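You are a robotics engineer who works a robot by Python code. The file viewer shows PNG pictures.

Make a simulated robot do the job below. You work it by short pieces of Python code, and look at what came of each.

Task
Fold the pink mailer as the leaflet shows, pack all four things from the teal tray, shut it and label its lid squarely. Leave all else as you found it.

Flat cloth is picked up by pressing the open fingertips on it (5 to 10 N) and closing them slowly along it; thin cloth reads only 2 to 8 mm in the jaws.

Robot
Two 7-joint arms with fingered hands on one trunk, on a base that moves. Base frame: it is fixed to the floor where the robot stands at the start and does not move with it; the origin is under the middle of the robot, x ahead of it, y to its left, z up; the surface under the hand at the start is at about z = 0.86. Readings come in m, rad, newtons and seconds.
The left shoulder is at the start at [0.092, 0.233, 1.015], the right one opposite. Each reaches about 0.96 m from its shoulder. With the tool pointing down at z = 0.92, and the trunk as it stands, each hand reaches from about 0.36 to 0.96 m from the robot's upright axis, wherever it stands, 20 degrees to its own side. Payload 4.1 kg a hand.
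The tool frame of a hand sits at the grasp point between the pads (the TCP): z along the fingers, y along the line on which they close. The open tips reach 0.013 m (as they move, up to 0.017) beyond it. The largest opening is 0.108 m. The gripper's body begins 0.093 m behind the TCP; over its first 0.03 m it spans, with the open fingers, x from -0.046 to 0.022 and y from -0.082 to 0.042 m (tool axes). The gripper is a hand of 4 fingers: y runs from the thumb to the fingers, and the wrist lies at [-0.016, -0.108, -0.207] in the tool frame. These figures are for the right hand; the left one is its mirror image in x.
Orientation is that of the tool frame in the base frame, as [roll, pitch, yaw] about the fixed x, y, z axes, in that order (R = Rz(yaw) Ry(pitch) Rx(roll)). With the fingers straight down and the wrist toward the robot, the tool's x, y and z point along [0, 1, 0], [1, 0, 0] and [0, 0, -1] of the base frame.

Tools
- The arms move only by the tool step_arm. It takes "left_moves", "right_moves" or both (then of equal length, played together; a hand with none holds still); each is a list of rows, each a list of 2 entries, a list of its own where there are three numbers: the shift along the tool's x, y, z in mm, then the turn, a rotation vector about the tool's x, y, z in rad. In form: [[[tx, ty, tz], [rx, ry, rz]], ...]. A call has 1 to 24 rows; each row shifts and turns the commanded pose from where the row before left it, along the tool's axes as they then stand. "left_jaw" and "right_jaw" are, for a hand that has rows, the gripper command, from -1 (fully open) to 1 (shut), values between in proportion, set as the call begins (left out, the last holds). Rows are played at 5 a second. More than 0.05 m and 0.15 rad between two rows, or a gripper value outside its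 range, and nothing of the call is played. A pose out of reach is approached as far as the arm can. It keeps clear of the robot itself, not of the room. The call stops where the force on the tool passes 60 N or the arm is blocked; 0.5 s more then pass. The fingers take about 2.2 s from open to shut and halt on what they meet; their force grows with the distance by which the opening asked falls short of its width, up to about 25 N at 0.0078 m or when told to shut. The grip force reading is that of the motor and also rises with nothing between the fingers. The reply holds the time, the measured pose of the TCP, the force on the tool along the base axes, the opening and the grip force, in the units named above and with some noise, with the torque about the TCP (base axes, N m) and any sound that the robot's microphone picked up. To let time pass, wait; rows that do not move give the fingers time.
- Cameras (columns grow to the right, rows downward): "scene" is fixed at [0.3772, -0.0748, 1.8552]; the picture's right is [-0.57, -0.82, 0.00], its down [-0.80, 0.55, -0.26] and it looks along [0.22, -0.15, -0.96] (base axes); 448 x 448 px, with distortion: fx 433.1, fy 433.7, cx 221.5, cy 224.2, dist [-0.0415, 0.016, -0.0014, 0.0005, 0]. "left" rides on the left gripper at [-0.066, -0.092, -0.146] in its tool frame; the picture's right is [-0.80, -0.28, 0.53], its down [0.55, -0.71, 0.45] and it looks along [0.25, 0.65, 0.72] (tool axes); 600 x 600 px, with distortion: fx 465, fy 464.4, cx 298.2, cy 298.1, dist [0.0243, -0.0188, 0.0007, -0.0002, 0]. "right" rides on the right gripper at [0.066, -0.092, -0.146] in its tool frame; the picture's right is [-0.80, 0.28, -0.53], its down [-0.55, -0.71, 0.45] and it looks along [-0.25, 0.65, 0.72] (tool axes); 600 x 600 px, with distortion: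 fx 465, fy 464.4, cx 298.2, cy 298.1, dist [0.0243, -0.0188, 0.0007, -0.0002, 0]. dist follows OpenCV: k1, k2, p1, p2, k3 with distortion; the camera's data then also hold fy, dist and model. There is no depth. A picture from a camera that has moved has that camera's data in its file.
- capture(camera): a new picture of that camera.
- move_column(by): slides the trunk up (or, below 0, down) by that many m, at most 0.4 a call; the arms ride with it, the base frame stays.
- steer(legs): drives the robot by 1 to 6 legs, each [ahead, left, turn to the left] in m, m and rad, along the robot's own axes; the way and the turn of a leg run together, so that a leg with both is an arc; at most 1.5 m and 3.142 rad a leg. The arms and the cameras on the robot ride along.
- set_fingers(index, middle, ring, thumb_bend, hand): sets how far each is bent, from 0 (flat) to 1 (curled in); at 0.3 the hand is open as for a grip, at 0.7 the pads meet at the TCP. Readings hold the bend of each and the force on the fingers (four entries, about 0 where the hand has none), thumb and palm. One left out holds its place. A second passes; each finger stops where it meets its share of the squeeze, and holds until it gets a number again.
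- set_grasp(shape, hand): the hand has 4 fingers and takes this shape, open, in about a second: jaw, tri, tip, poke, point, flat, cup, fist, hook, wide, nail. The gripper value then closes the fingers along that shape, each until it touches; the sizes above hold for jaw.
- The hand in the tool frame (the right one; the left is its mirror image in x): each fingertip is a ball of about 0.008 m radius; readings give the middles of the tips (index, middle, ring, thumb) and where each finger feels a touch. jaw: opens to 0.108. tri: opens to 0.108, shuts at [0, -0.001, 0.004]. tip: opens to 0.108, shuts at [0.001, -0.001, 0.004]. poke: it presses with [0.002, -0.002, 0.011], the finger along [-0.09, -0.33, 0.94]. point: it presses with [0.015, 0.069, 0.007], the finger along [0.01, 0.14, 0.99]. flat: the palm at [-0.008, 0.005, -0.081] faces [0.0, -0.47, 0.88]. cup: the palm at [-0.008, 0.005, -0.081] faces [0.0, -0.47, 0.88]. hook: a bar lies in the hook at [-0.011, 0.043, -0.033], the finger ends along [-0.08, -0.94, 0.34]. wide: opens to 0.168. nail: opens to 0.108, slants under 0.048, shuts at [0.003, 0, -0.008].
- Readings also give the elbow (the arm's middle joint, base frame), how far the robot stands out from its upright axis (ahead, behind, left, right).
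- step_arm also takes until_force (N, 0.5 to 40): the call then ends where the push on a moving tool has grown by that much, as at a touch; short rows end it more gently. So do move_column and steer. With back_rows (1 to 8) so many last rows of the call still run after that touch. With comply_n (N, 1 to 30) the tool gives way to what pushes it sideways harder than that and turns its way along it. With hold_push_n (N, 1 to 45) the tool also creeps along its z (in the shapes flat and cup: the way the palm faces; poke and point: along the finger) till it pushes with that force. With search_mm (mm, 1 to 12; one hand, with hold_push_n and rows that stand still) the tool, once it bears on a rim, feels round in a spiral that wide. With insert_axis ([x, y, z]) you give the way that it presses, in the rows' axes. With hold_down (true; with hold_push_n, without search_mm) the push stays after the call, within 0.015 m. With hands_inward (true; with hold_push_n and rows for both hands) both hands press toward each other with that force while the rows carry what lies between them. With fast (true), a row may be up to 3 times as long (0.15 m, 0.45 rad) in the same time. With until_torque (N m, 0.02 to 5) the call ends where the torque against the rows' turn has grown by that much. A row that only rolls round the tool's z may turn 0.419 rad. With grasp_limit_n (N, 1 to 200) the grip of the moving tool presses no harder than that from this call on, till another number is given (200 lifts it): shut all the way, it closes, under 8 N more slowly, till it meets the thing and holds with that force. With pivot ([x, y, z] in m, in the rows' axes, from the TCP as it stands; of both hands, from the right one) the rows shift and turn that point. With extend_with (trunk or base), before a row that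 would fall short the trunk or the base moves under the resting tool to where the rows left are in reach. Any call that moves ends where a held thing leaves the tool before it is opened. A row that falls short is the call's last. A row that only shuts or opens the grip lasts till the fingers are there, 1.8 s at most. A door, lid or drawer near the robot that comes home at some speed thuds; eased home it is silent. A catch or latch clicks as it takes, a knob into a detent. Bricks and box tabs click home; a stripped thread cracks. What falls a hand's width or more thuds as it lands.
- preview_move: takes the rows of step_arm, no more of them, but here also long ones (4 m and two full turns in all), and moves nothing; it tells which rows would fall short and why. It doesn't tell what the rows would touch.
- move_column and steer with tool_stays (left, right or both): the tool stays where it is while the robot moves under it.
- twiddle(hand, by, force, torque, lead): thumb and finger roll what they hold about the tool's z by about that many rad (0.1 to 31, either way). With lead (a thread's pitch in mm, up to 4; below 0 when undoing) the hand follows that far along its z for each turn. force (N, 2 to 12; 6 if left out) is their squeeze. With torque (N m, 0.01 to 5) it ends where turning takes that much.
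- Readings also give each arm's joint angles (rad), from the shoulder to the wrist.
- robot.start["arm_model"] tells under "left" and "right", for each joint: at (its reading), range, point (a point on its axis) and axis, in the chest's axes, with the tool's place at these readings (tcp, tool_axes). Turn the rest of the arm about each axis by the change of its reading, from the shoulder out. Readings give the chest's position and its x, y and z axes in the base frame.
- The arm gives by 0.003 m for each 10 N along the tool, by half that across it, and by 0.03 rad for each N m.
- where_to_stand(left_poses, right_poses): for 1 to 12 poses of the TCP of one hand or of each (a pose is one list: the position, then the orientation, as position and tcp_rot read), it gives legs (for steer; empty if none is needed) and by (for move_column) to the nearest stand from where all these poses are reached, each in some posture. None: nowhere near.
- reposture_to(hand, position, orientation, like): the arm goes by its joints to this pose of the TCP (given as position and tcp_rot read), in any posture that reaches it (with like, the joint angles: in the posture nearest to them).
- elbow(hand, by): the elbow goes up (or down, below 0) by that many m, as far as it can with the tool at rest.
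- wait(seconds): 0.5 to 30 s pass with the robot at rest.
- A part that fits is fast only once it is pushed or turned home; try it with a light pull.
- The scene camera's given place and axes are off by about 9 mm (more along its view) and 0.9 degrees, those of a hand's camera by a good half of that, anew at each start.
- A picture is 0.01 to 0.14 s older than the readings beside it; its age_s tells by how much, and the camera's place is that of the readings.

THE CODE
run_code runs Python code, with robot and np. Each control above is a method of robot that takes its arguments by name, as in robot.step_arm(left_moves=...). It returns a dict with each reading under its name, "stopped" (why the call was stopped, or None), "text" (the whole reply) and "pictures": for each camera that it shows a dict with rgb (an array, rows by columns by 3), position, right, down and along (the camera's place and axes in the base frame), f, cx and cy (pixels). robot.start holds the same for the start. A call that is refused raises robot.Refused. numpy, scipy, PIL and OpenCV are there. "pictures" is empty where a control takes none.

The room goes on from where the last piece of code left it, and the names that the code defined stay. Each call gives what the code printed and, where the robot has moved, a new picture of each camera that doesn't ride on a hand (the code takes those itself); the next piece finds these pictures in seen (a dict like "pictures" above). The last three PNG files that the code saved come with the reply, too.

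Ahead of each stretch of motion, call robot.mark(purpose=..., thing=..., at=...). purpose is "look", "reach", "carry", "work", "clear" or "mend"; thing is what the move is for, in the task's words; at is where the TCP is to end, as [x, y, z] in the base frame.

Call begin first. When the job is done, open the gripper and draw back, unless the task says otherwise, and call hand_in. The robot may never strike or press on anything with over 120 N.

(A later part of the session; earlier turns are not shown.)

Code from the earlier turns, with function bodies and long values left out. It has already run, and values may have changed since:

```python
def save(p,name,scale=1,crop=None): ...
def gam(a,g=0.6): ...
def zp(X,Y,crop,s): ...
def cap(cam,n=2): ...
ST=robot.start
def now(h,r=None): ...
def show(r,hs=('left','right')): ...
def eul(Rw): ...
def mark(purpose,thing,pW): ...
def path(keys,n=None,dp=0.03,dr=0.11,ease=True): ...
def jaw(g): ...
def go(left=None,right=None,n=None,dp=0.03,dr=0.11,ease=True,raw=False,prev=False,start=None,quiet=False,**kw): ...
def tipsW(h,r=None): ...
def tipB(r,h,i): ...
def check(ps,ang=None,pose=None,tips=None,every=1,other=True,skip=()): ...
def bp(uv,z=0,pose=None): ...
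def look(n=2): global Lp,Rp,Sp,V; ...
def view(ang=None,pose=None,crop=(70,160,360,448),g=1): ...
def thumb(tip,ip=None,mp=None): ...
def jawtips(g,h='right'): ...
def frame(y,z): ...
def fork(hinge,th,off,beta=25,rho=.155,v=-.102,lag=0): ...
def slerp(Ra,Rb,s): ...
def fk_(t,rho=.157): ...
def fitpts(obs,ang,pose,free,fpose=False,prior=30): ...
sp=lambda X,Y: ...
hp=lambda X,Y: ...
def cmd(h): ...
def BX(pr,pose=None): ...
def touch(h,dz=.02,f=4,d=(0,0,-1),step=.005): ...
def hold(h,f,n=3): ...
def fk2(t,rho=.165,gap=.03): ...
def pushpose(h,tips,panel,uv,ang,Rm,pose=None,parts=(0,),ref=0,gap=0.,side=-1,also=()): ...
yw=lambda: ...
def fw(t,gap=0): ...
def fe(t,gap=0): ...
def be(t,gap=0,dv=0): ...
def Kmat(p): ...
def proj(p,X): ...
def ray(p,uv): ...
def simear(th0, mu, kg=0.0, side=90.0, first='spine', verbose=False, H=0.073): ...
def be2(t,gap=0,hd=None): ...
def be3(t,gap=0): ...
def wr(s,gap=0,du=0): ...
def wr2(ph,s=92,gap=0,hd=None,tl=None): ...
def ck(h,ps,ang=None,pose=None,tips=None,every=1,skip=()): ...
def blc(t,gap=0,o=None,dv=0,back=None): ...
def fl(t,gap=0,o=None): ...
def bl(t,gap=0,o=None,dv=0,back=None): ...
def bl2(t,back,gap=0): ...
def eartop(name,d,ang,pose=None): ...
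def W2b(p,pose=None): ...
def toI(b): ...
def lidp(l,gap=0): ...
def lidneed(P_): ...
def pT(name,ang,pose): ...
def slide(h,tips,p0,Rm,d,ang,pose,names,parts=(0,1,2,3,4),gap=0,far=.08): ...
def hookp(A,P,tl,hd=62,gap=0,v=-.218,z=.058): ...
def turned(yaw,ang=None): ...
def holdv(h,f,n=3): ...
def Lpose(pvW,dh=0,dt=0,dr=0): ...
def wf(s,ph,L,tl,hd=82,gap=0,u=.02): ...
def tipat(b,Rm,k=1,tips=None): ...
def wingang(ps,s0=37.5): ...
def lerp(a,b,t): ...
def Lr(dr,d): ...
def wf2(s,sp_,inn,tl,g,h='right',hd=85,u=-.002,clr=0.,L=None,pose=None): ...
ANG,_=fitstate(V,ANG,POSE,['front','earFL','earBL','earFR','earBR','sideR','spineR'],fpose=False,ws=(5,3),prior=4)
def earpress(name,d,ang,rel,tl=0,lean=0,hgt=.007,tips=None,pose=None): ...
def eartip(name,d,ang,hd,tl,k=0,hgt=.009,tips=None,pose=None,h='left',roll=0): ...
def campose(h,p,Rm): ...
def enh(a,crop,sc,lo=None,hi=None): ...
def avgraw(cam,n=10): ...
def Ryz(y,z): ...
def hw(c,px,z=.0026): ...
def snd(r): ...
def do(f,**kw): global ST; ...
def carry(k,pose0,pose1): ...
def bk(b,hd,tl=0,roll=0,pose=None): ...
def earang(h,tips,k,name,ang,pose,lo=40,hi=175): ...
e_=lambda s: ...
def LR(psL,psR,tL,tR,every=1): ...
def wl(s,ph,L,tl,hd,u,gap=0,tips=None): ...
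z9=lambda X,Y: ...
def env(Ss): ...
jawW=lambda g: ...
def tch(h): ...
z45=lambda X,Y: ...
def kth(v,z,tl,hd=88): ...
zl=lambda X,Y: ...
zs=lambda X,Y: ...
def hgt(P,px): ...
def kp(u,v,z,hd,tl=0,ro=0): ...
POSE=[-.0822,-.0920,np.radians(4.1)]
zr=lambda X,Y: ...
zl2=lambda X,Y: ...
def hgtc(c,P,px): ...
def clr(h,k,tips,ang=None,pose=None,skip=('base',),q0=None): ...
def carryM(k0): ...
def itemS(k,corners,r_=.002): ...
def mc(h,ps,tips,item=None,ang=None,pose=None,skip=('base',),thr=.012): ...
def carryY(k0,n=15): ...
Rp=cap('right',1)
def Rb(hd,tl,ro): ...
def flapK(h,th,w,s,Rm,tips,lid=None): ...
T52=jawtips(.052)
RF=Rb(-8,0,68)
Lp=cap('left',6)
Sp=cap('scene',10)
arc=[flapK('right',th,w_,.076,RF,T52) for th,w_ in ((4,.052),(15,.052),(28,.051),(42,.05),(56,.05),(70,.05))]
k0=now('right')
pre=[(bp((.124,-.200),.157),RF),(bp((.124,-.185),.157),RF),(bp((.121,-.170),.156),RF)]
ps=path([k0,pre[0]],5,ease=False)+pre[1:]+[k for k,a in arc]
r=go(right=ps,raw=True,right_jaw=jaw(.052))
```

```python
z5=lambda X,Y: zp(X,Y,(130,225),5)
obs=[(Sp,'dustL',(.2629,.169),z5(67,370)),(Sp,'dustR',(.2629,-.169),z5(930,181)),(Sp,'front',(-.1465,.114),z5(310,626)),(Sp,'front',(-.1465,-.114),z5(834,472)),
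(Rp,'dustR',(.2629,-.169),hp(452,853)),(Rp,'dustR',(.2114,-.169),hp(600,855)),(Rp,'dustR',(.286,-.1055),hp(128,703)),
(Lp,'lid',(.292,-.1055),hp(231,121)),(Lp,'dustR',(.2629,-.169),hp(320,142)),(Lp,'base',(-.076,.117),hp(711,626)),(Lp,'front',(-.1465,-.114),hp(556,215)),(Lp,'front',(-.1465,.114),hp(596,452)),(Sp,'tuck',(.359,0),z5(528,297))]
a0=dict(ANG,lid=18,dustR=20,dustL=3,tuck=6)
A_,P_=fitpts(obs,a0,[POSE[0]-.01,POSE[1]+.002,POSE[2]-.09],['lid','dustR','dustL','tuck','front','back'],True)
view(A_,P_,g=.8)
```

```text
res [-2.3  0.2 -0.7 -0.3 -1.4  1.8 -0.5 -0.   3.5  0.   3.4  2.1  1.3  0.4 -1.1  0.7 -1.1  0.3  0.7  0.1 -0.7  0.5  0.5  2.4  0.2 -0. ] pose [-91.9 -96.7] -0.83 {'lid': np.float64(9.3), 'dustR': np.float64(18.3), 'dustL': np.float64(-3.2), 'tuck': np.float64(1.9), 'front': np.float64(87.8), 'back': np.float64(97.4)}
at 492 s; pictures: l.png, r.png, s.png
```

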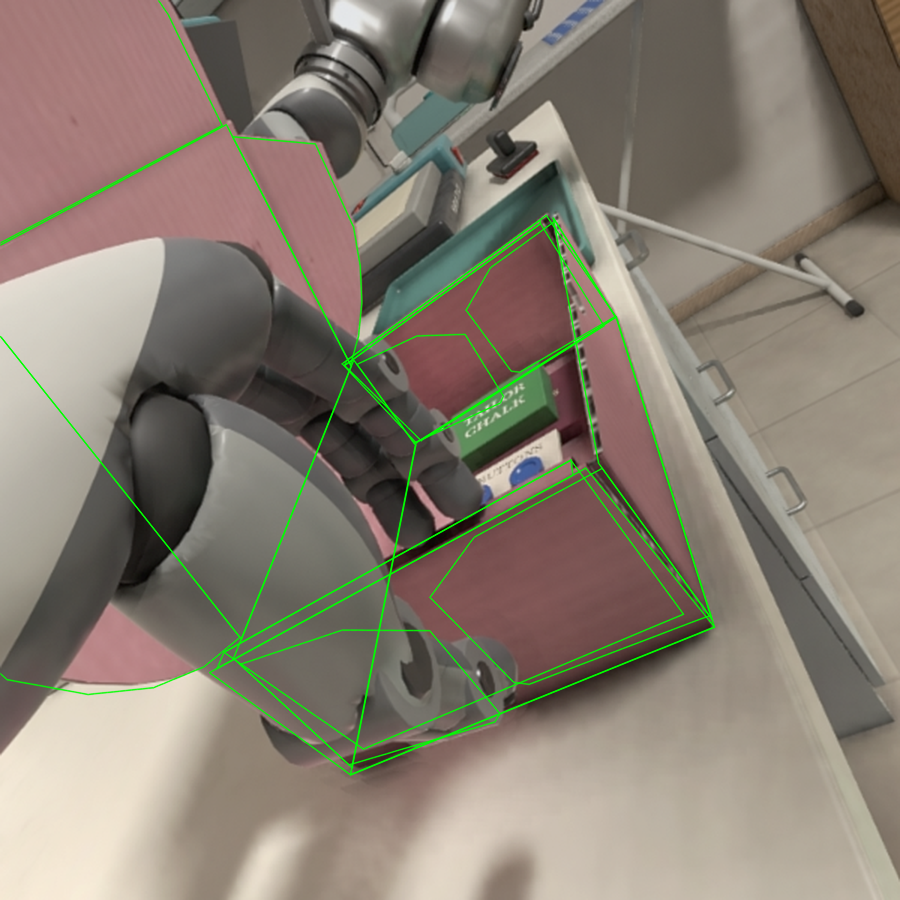

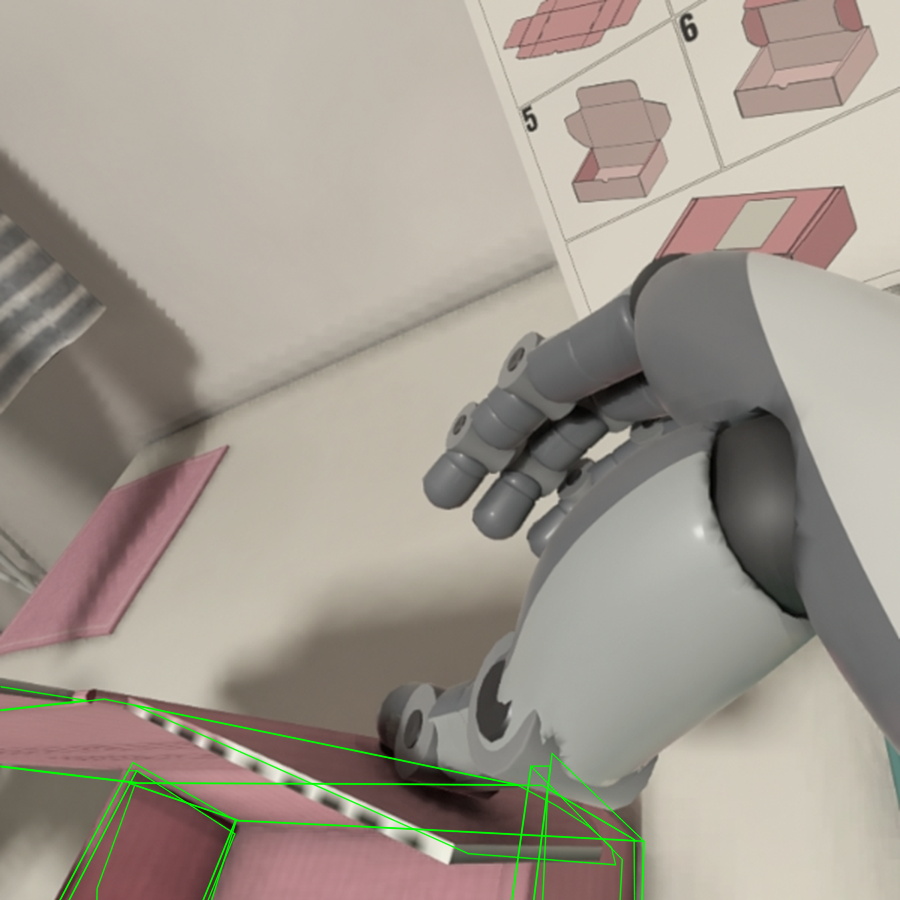

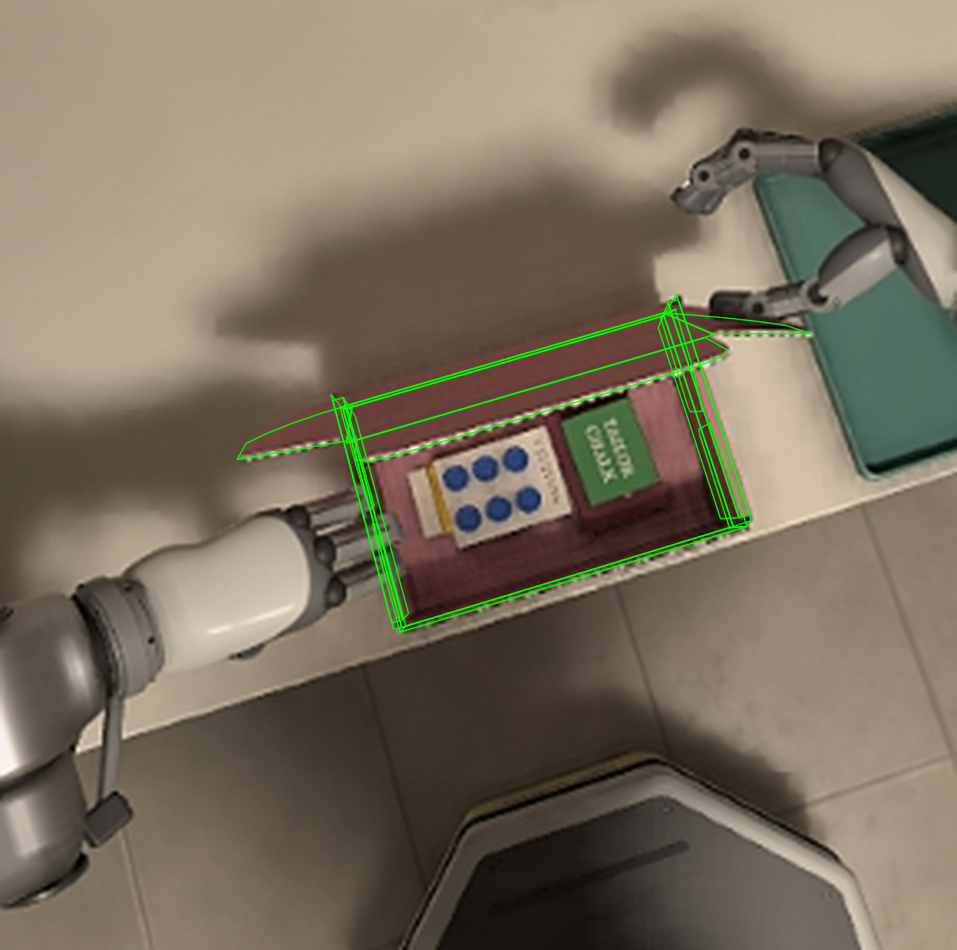

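```python
POSE=P_; ANG.update(A_); ANG.update(back=94,lid=13,dustL=0,tuck=3,front=88); yb=np.degrees(POSE[2]); print(yb,tch('left'),tch('right'))
T52=np.array(ST['right_fingertips']); ANG['back']=93
spec=[(20,.050,.068,12,-12),(28,.052,.066,10,-16),(40,.052,.066,8,-16),(54,.051,.067,7,-15),(68,.049,.069,6,-13),(82,.047,.071,5,-11),(96,.046,.073,4,-9)]
arc=[flapK('right',th,w_,s_,Rb(hd,0,68),T52,lid=l_) for th,w_,s_,l_,hd in spec]
k0=now('right'); print((W2b(k0[0])*1e3).round(),(W2b(tipsW('right')[3])*1e3).round())
for k,a in arc: print((W2b(k[0])*1e3).round(),(W2b(k[0]+k[1]@T52[3])*1e3).round(),(W2b(k[0]+k[1]@T52[1])*1e3).round(),clr('right',k,T52,a,skip=('base','dustR'))[0])
go(right=[k for k,a in arc],raw=True,prev=True);
```

```text
-0.8251739128316251 [None, array([-22., 112.,  76.]), None, None] [None, None, None, array([  32., -143.,  155.])]
[  83. -130.  154.] [  51. -125.  150.]
[  79. -166.  141.] [  48. -156.  138.] [ 112. -172.  131.] {'lid': 43, 'sideR': 66, 'spineR': 66}
[  72. -168.  138.] [  42. -156.  135.] [ 105. -177.  127.] {'lid': 45, 'sideR': 63, 'spineR': 63}
[  65. -163.  137.] [  34. -152.  134.] [  97. -173.  127.] {'lid': 45, 'sideR': 60, 'spineR': 60}
[  56. -154.  137.] [  25. -143.  134.] [  89. -163.  127.] {'lid': 44, 'sideR': 56, 'spineR': 56}
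[  51. -143.  139.] [  20. -133.  136.] [  84. -150.  128.] {'lid': 36, 'sideR': 50, 'spineR': 51}
[  49. -130.  142.] [  18. -121.  138.] [  82. -137.  131.] {'lid': 24, 'sideR': 43, 'spineR': 43}
[  48. -118.  144.] [  17. -110.  141.] [  82. -123.  134.] {'lid': 14, 'sideR': 39, 'spineR': 39}
7 rows every row is in reach
right fingertips at the last pose, as now bent (base frame): [[0.484, -0.283, 1.008], [0.481, -0.289, 0.992], [0.478, -0.299, 0.977], [0.422, -0.257, 0.998]]
at 492 s; pictures: scene
```

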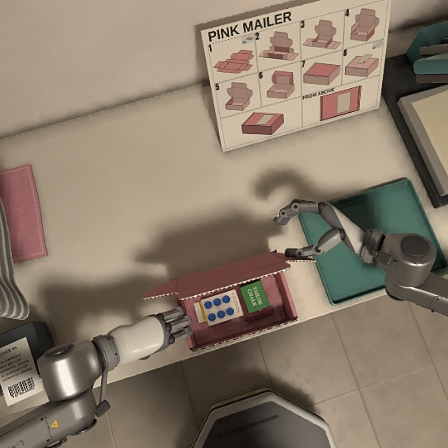

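```python
mid_=lerp(k0,arc[0][0],.5); mid_=(mid_[0]+[.002,0,0],mid_[1])
ps=[lerp(k0,mid_,.4),mid_,lerp(mid_,arc[0][0],.6)]+[k for k,a in arc[:5]]
mark('work','right dust flap',ps[-1][0])
r=go(right=ps,raw=True); show(r,('left',)); print(tch('right'),tch('left'))
ANG.update(arc[4][1]); look(3); view(g=.8)
```

```text
t 493.8 stopped: None
right W [ -43.  -239.1  139.1] y [ 0.971 -0.24   0.003] z [ 0.223  0.897 -0.382] F [ 3.1 -2.8  0.8] gap 0.0521 ff [0.1, 0.1, 0.0, 0.1, 3.4, 0.0] q [ 0.33  1.1  -0.83  1.98 -0.14 -0.21  2.5 ]
  > right joints allow a turn about the tool's z of: [2.967, -6.283]
  > stops so far: 1, the hardest at 65 N
t 493.8 stopped: None
left W [-123.    41.2   78.7] y [ 0.121 -0.914  0.388] z [ 0.073 -0.382 -0.921] F [-1.2  0.5 17.7] gap 0.0356 ff [0.1, 17.5, 0.0, 0.1, 0.0, 0.0] q [ 1.38  1.11 -2.01  2.06  0.84  0.21  0.31]
  > right joints allow a turn about the tool's z of: [2.967, -6.283]
  > stops so far: 1, the hardest at 65 N
[None, None, None, array([  12., -127.,  136.])] [None, array([-22., 115.,  75.]), None, None]
at 494 s; pictures: scene, l.png, r.png, s.png
```

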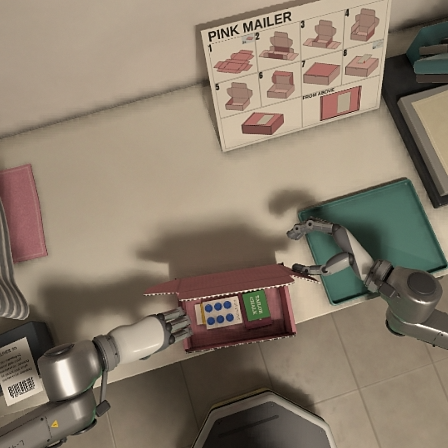

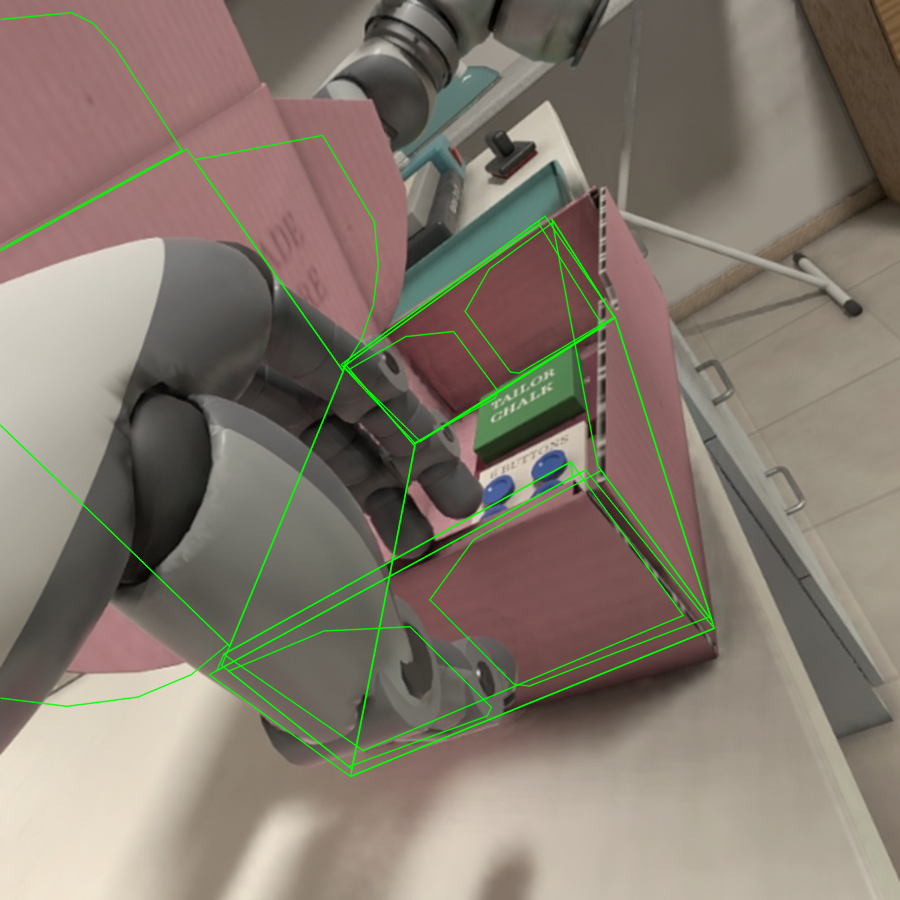

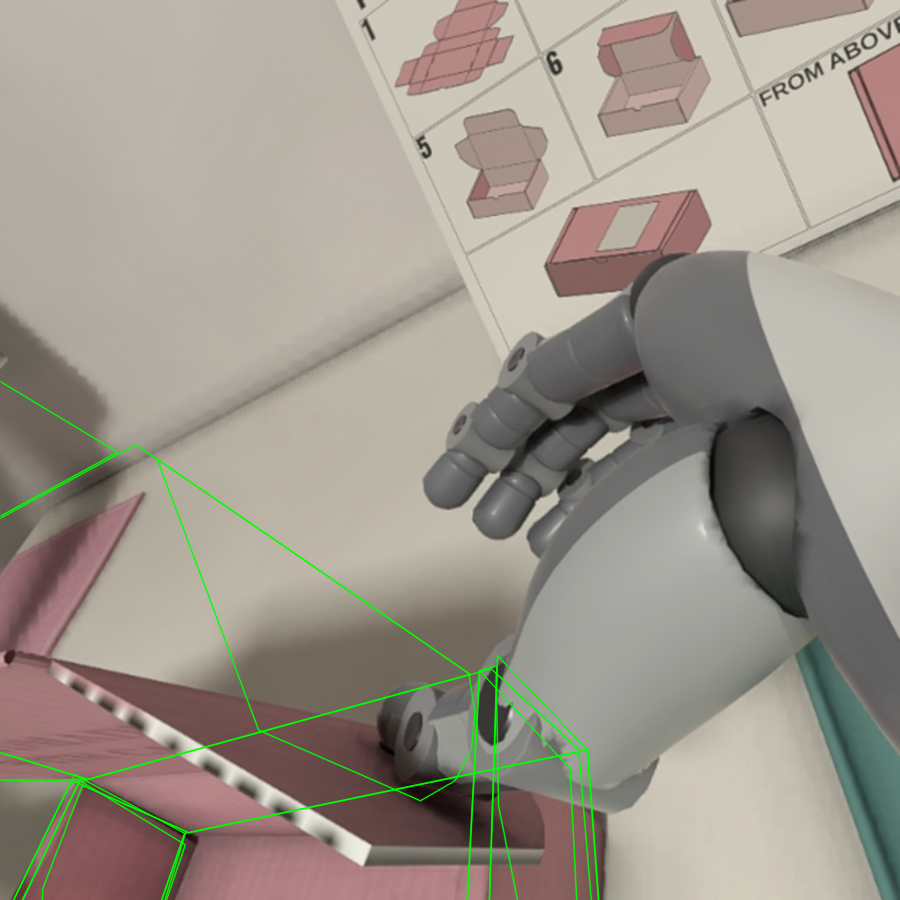

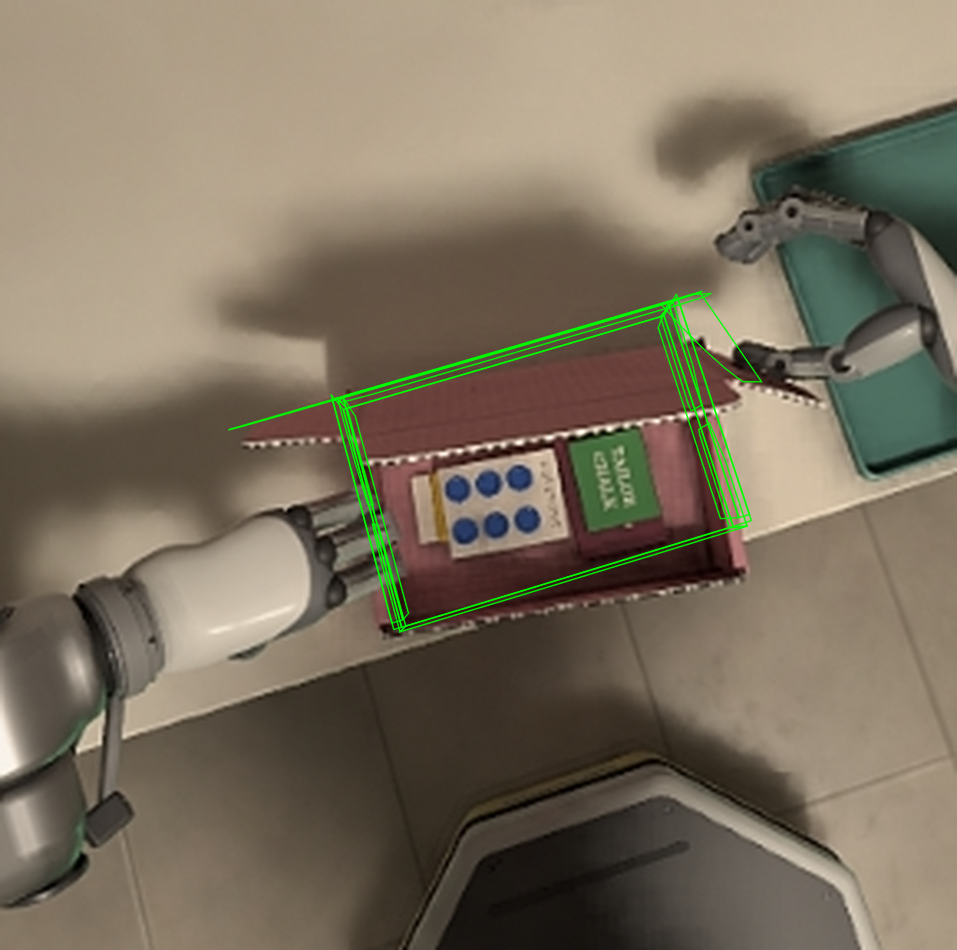

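```python
z33=sp
obs=[(Sp,'dustL',(.2629,.169),sp(241,444)),(Sp,'dustR',(.2629,-.169),sp(825,405)),(Sp,'front',(-.1465,.114),sp(386,633)),(Sp,'front',(-.1465,-.114),sp(746,577)),
(Rp,'dustR',(.2629,-.169),hp(366,856)),(Rp,'dustR',(.2114,-.169),hp(543,856)),(Rp,'dustR',(.286,-.1055),hp(54,672)),
(Lp,'lid',(.292,-.1055),hp(265,84)),(Lp,'dustR',(.2629,-.169),hp(372,100)),(Lp,'base',(-.076,.117),hp(717,657)),(Lp,'front',(-.1465,-.114),hp(603,187)),(Lp,'front',(-.1465,.114),hp(602,479)),(Sp,'tuck',(.359,0),sp(552,437))]
a0=dict(ANG,lid=15,dustR=30,dustL=0,tuck=3,back=94)
A_,P_=fitpts(obs,a0,[POSE[0]-.015,POSE[1]+.002,POSE[2]-.13],['lid','dustR','dustL','tuck','front','back'],True)
view(A_,P_,g=.8); POSE=P_; ANG.update(A_); yb=np.degrees(POSE[2])
print(tch('left'),tch('right'),(np.array([W2b(t) for t in tipsW('left')])*1e3).round(1),ST['left_fingertips'],ST['left_bend'])
print([(bp(c)[:2]*1e3).round() for c in ((-.076,.117),(-.076,-.117),(.076,-.117),(.076,.117))])
```

```text
res [-0.4  0.  -0.1  0.3 -1.7  2.  -1.6 -0.2  4.7 -0.1  3.1  2.3  1.1 -0.  -0.4  0.7 -1.   0.2  0.7  0.1 -0.4  0.9  0.4  2.4 -0.2  0. ] pose [-106.1  -94.3] -7.95 {'lid': np.float64(8.9), 'dustR': np.float64(25.0), 'dustL': np.float64(-5.1), 'tuck': np.float64(0.2), 'front': np.float64(87.1), 'back': np.float64(97.9)}
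[None, array([-22., 111.,  75.]), None, None] [None, None, None, array([  42., -126.,  136.])] [[-37.1 106.2  84.4]
 [-19.8 113.   85.4]
 [ -3.5 117.9  89.3]
 [-39.5 154.   65.3]] [[-0.0085, 0.0246, 0.004], [0.01, 0.0232, 0.0027], [0.0271, 0.0243, -0.0006], [0.0019, -0.0259, 0.0037]] [0.57, 0.6, 0.57, 0.56]
[array([-165.,   32.]), array([-198., -200.]), array([ -47., -221.]), array([-15.,  11.])]
at 494 s; pictures: l.png, r.png, s.png
```

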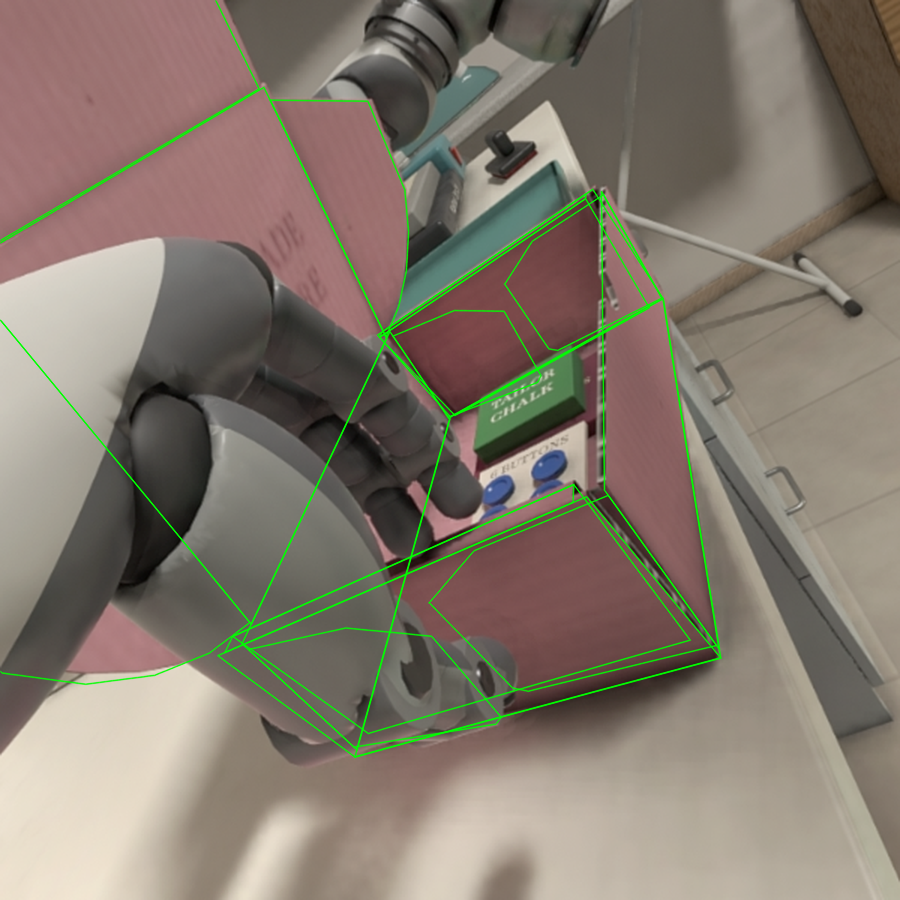

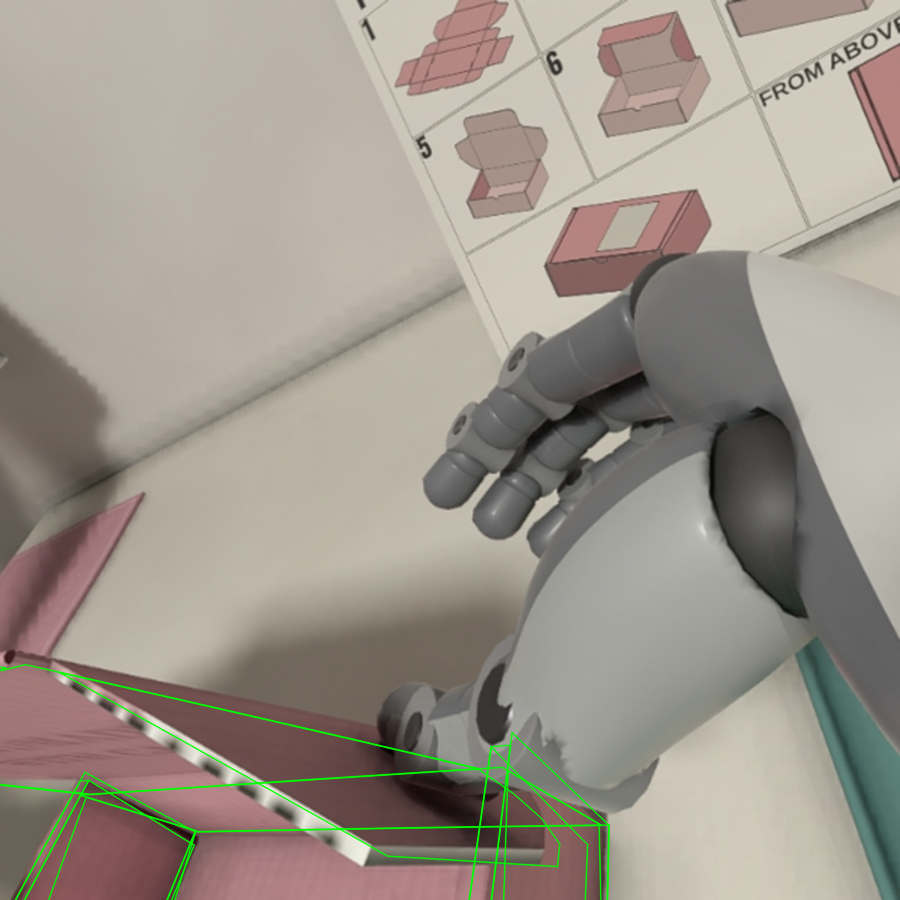

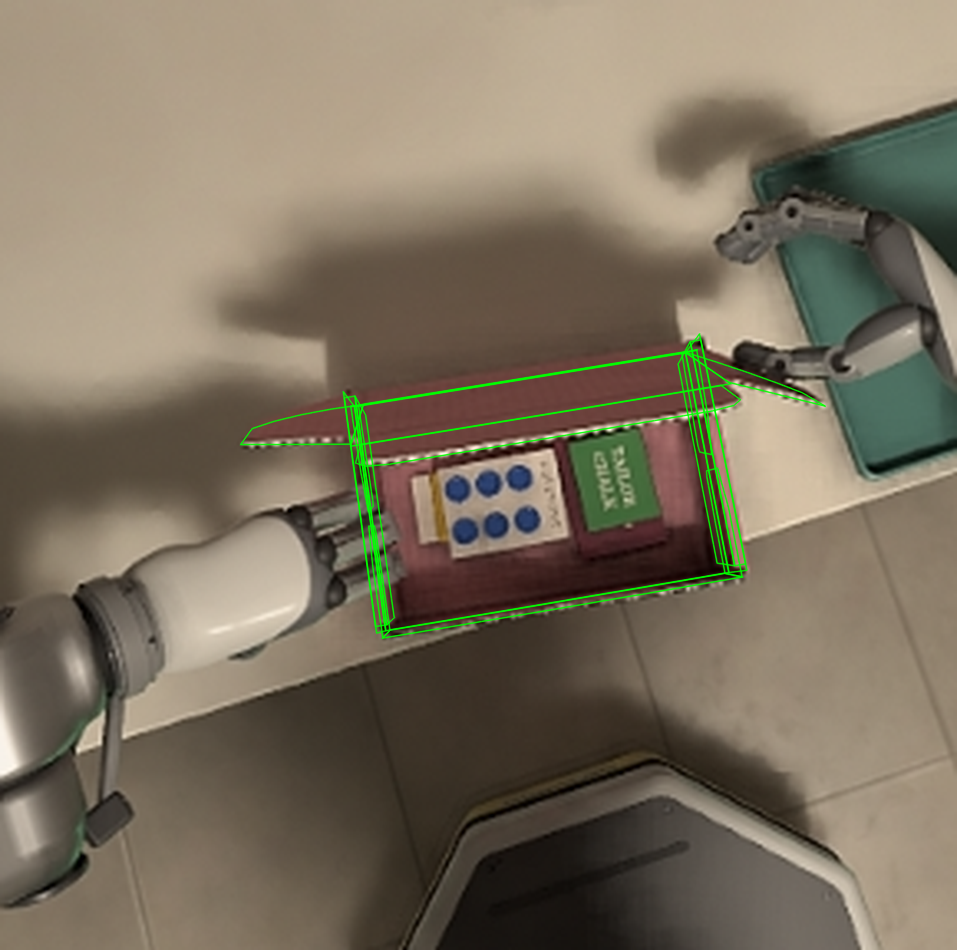

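```python
def flapK(h,th,w,s,Rm,tips,lid=None,gap=.002):
    sg=-1 if h=='right' else 1; nm='dustR' if h=='right' else 'dustL'; a=dict(ANG); a[nm]=th
    if lid is not None: a['lid']=lid
    return pushpose(h,tips,nm,(.148+s,sg*(.1055+w)),a,Rm,parts=(3,),ref=3,gap=gap),a
def flapco(h,p,ang=None,pose=None):
    "point in flap coordinates (s, w, height over the outer face) mm"
    nm='dustR' if h=='right' else 'dustL'; q=np.linalg.inv(pT(nm,ANG if ang is None else ang,POSE if pose is None else pose))@np.r_[p,1]
    return (np.array([q[0]-.148,abs(q[1])-.1055,-q[2]])*1e3).round(1)
T52=np.array(ST['right_fingertips']); k0=now('right')
print('ball now',flapco('right',tipsW('right')[3]),'touch',flapco('right',k0[0]+k0[1]@ST['right_touch'][3]),np.array(ST['right_touch'][3])-T52[3])
ANG['back']=96
spec=[(22,.040,.064,9,-12),(22,.056,.064,7,-18),(30,.057,.064,6,-20),(38,.057,.064,6,-20)]
arc=[flapK('right',th,w_,s_,Rb(hd,0,68),T52,lid=l_) for th,w_,s_,l_,hd in spec]
print((W2b(k0[0])*1e3).round(),(W2b(tipsW('right')[3])*1e3).round())
for k,a in arc: print((W2b(k[0])*1e3).round(),(W2b(k[0]+k[1]@T52[3])*1e3).round(),flapco('right',k[0]+k[1]@T52[3],a),clr('right',k,T52,a,skip=('base','dustR'))[0])
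go(right=[k for k,a in arc],raw=True,prev=True);
```

```text
ball now [63.8 19.4 12.6] touch [67.2 20.3  3.9] [ 0.0016 -0.0091  0.0015]
[  83. -135.  139.] [  51. -128.  135.]
[  79. -157.  138.] [  48. -147.  134.] [64. 40. 12.] {'lid': 34, 'sideR': 59, 'spineR': 59}
[  75. -175.  138.] [  45. -162.  134.] [64.  56.  12.5] {'lid': 49, 'sideR': 66, 'spineR': 66}
[  67. -175.  136.] [  37. -161.  132.] [64. 57. 12.] {'lid': 50, 'sideR': 64, 'spineR': 64}
[  59. -172.  135.] [  30. -158.  131.] [64. 57. 12.] {'lid': 50, 'sideR': 61, 'spineR': 61}
4 rows every row is in reach
right fingertips at the last pose, as now bent (base frame): [[0.437, -0.34, 0.999], [0.433, -0.346, 0.982], [0.427, -0.354, 0.967], [0.387, -0.297, 0.989]]
at 494 s; pictures: scene
```

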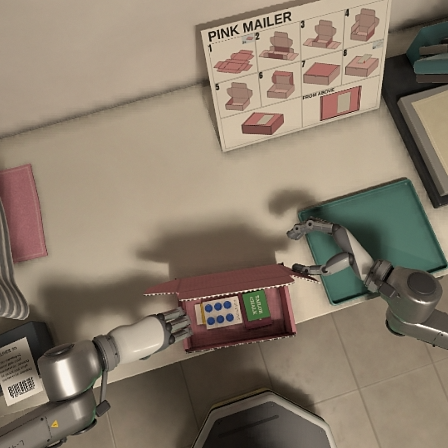

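```python
K=[k for k,a in arc]; ps=[lerp(k0,K[0],.45),K[0],lerp(K[0],K[1],.6),K[1],K[2],K[3]]
mark('work','right dust flap',ps[-1][0])
r=go(right=ps,raw=True); print(tch('right'),tch('left'),r['left_finger forces'])
ANG.update(arc[3][1]); look(3); view(g=.8)
```

```text
t 495.6 stopped: None
right W [ -71.1 -270.9  134.6] y [ 0.886 -0.463 -0.003] z [ 0.429  0.823 -0.373] F [ 1.7 -1.7  0.6] gap 0.0515 ff [0.1, 0.0, 0.0, 0.0, 1.8, 0.0] q [ 0.11  1.04 -0.67  2.12 -0.3  -0.46  2.57]
  > right joints allow a turn about the tool's z of: [1.571, -6.283]
  > stops so far: 1, the hardest at 65 N
[None, None, None, array([  16., -160.,  133.])] [None, array([-20., 109.,  76.]), None, None] [0.0, 16.4, 0.0, 0.0, 0.1, 0.0]
at 496 s; pictures: scene, l.png, r.png, s.png
```

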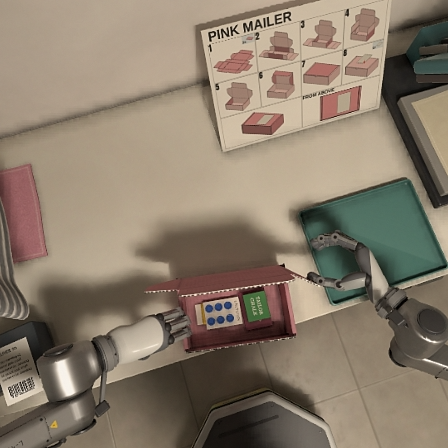

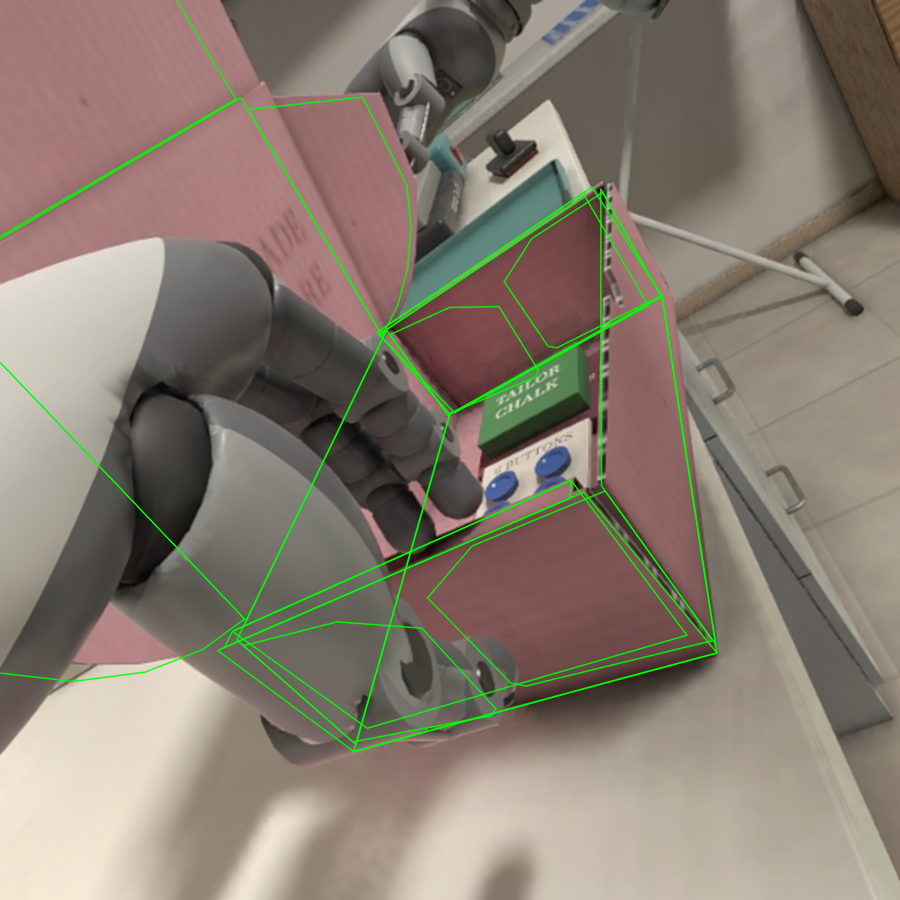

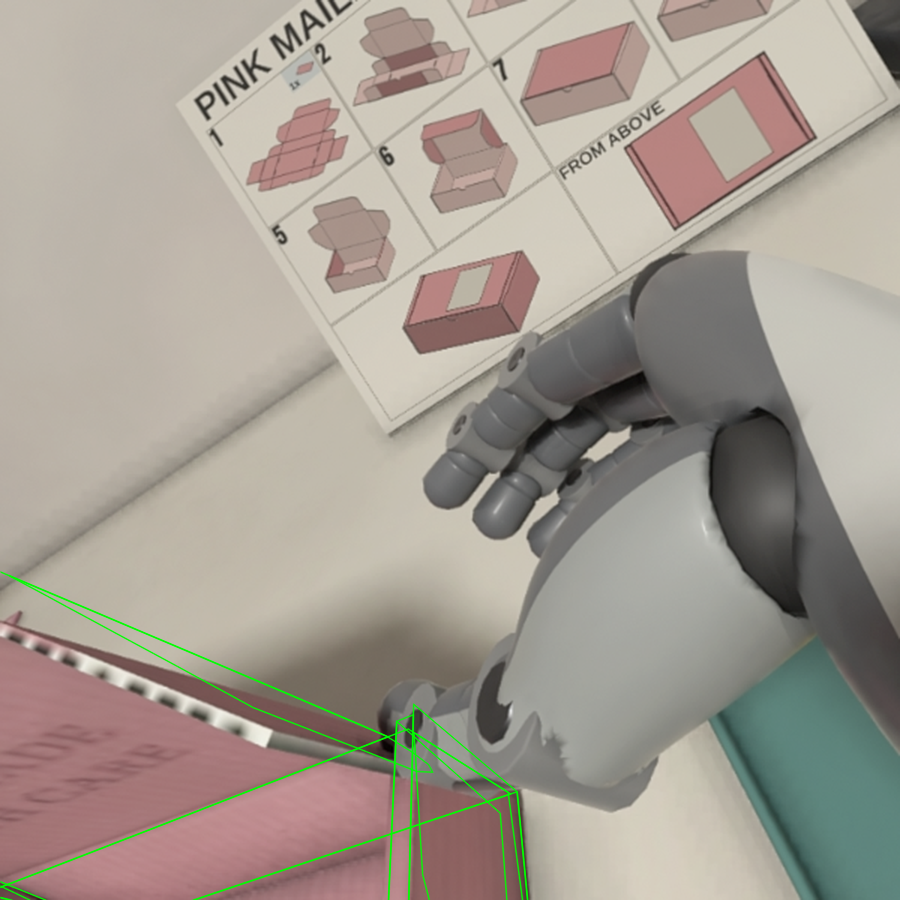

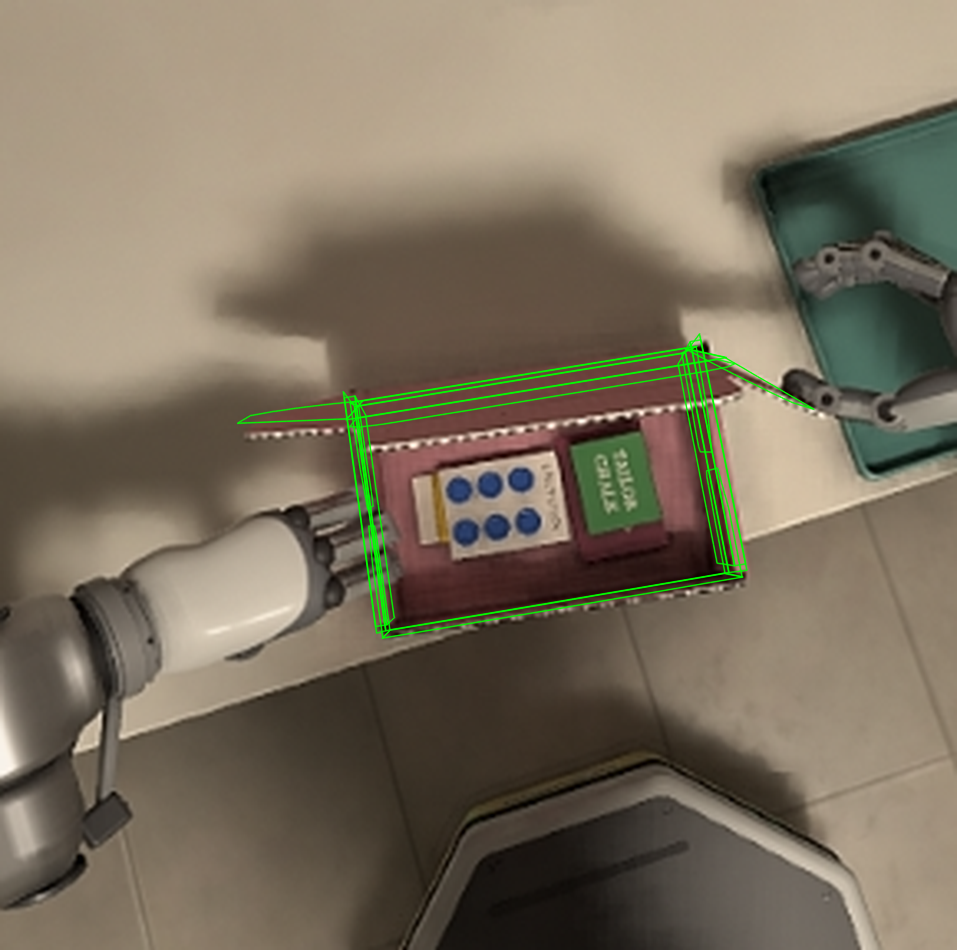

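```python
obs=[(Sp,'dustL',(.2629,.169),sp(244,437)),(Sp,'dustR',(.2629,-.169),sp(824,414)),(Sp,'front',(-.1465,.114),sp(386,634)),(Sp,'front',(-.1465,-.114),sp(746,584)),
(Rp,'dustR',(.2629,-.169),hp(268,739)),
(Lp,'lid',(.292,-.1055),hp(262,82)),(Lp,'dustR',(.2629,-.169),hp(380,93)),(Lp,'base',(-.076,.117),hp(718,653)),(Lp,'front',(-.1465,-.114),hp(609,183)),(Lp,'front',(-.1465,.114),hp(604,479)),(Sp,'tuck',(.359,0),sp(555,424))]
a0=dict(ANG,lid=9,dustR=32,dustL=0,tuck=1,back=96)
A_,P_=fitpts(obs,a0,POSE,['lid','dustR','dustL','tuck','front'],True); POSE=P_; ANG.update(A_); yb=np.degrees(POSE[2])
k0=now('right'); print('ball now',flapco('right',tipsW('right')[3]),'touch',flapco('right',k0[0]+k0[1]@ST['right_touch'][3]),np.array(ST['right_touch'][3])-T52[3])
l0=ANG['lid']
spec=[(42,.056,.064,l0,-19),(51,.055,.064,l0-.5,-19),(60,.054,.064,l0-1,-18)]
arc=[flapK('right',th,w_,s_,Rb(hd,0,68),T52,lid=l_) for th,w_,s_,l_,hd in spec]
print((W2b(k0[0])*1e3).round(),(W2b(tipsW('right')[3])*1e3).round())
for k,a in arc: print((W2b(k[0])*1e3).round(),(W2b(k[0]+k[1]@T52[3])*1e3).round(),flapco('right',k[0]+k[1]@T52[3],a))
go(right=[k for k,a in arc],raw=True,prev=True);
```

```text
res [ 0.3 -0.  -0.3  2.2 -0.9  1.8 -0.3 -0.2  1.3 -0.1 -1.   0.6 -1.1 -0.7 -0.1 -1.  -0.2 -0.1 -0.3  0.6 -0.  -0. ] pose [-109.   -96.4] -8.96 {'lid': np.float64(8.3), 'dustR': np.float64(34.6), 'dustL': np.float64(-1.3), 'tuck': np.float64(2.6), 'front': np.float64(87.1)}
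ball now [64.  49.8 12.1] touch [69.7 60.2  3.8] [-0.0008 -0.0118 -0.0084]
[  65. -166.  135.] [  35. -153.  131.]
[  54. -168.  132.] [  25. -155.  128.] [64.  56.  11.5]
[  48. -162.  131.] [  19. -149.  127.] [64.  55.  11.5]
[  44. -156.  130.] [  14. -143.  126.] [64. 54. 12.]
3 rows every row is in reach
right fingertips at the last pose, as now bent (base frame): [[0.424, -0.321, 0.994], [0.42, -0.327, 0.978], [0.413, -0.335, 0.962], [0.373, -0.279, 0.984]]
at 496 s; pictures: scene
```

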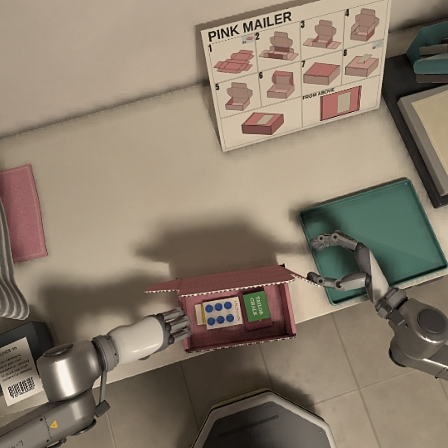

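```python
spec=[(42,.053,.064,l0,-19),(50,.053,.064,l0-.5,-19),(58,.052,.064,l0-1,-18),(66,.051,.065,l0-1.5,-17)]
arc=[flapK('right',th,w_,s_,Rb(hd,0,68),T52,lid=l_) for th,w_,s_,l_,hd in spec]
ps=[k for k,a in arc]; mark('work','right dust flap',ps[-1][0])
r=go(right=ps,raw=True); print(tch('right'),tch('left'),r['left_finger forces'])
ANG.update(arc[-1][1]); look(3); view(g=.8)
k0=now('right'); print('ball now',flapco('right',tipsW('right')[3]),'touch',flapco('right',k0[0]+k0[1]@ST['right_touch'][3]),np.array(ST['right_touch'][3])-T52[3])
```

```text
t 496.9 stopped: None
right W [ -89.4 -250.1  132.1] y [ 0.895 -0.446  0.002] z [ 0.415  0.832 -0.369] F [ 1.4 -2.   0.1] gap 0.0526 ff [0.1, 0.0, 0.0, 0.0, 3.2, 0.1] q [ 0.09  1.03 -0.7   2.16 -0.35 -0.48  2.58]
  > right joints allow a turn about the tool's z of: [1.745, -6.283]
  > stops so far: 1, the hardest at 65 N
[None, None, None, array([  10., -126.,  128.])] [None, array([-19., 110.,  76.]), None, None] [0.0, 16.1, 0.0, 0.0, 0.0, 0.0]
ball now [66.2 52.9 11. ] touch [66.  48.8  0.3] [ 0.0032 -0.006   0.0087]
at 497 s; pictures: scene, l.png, r.png, s.png
```

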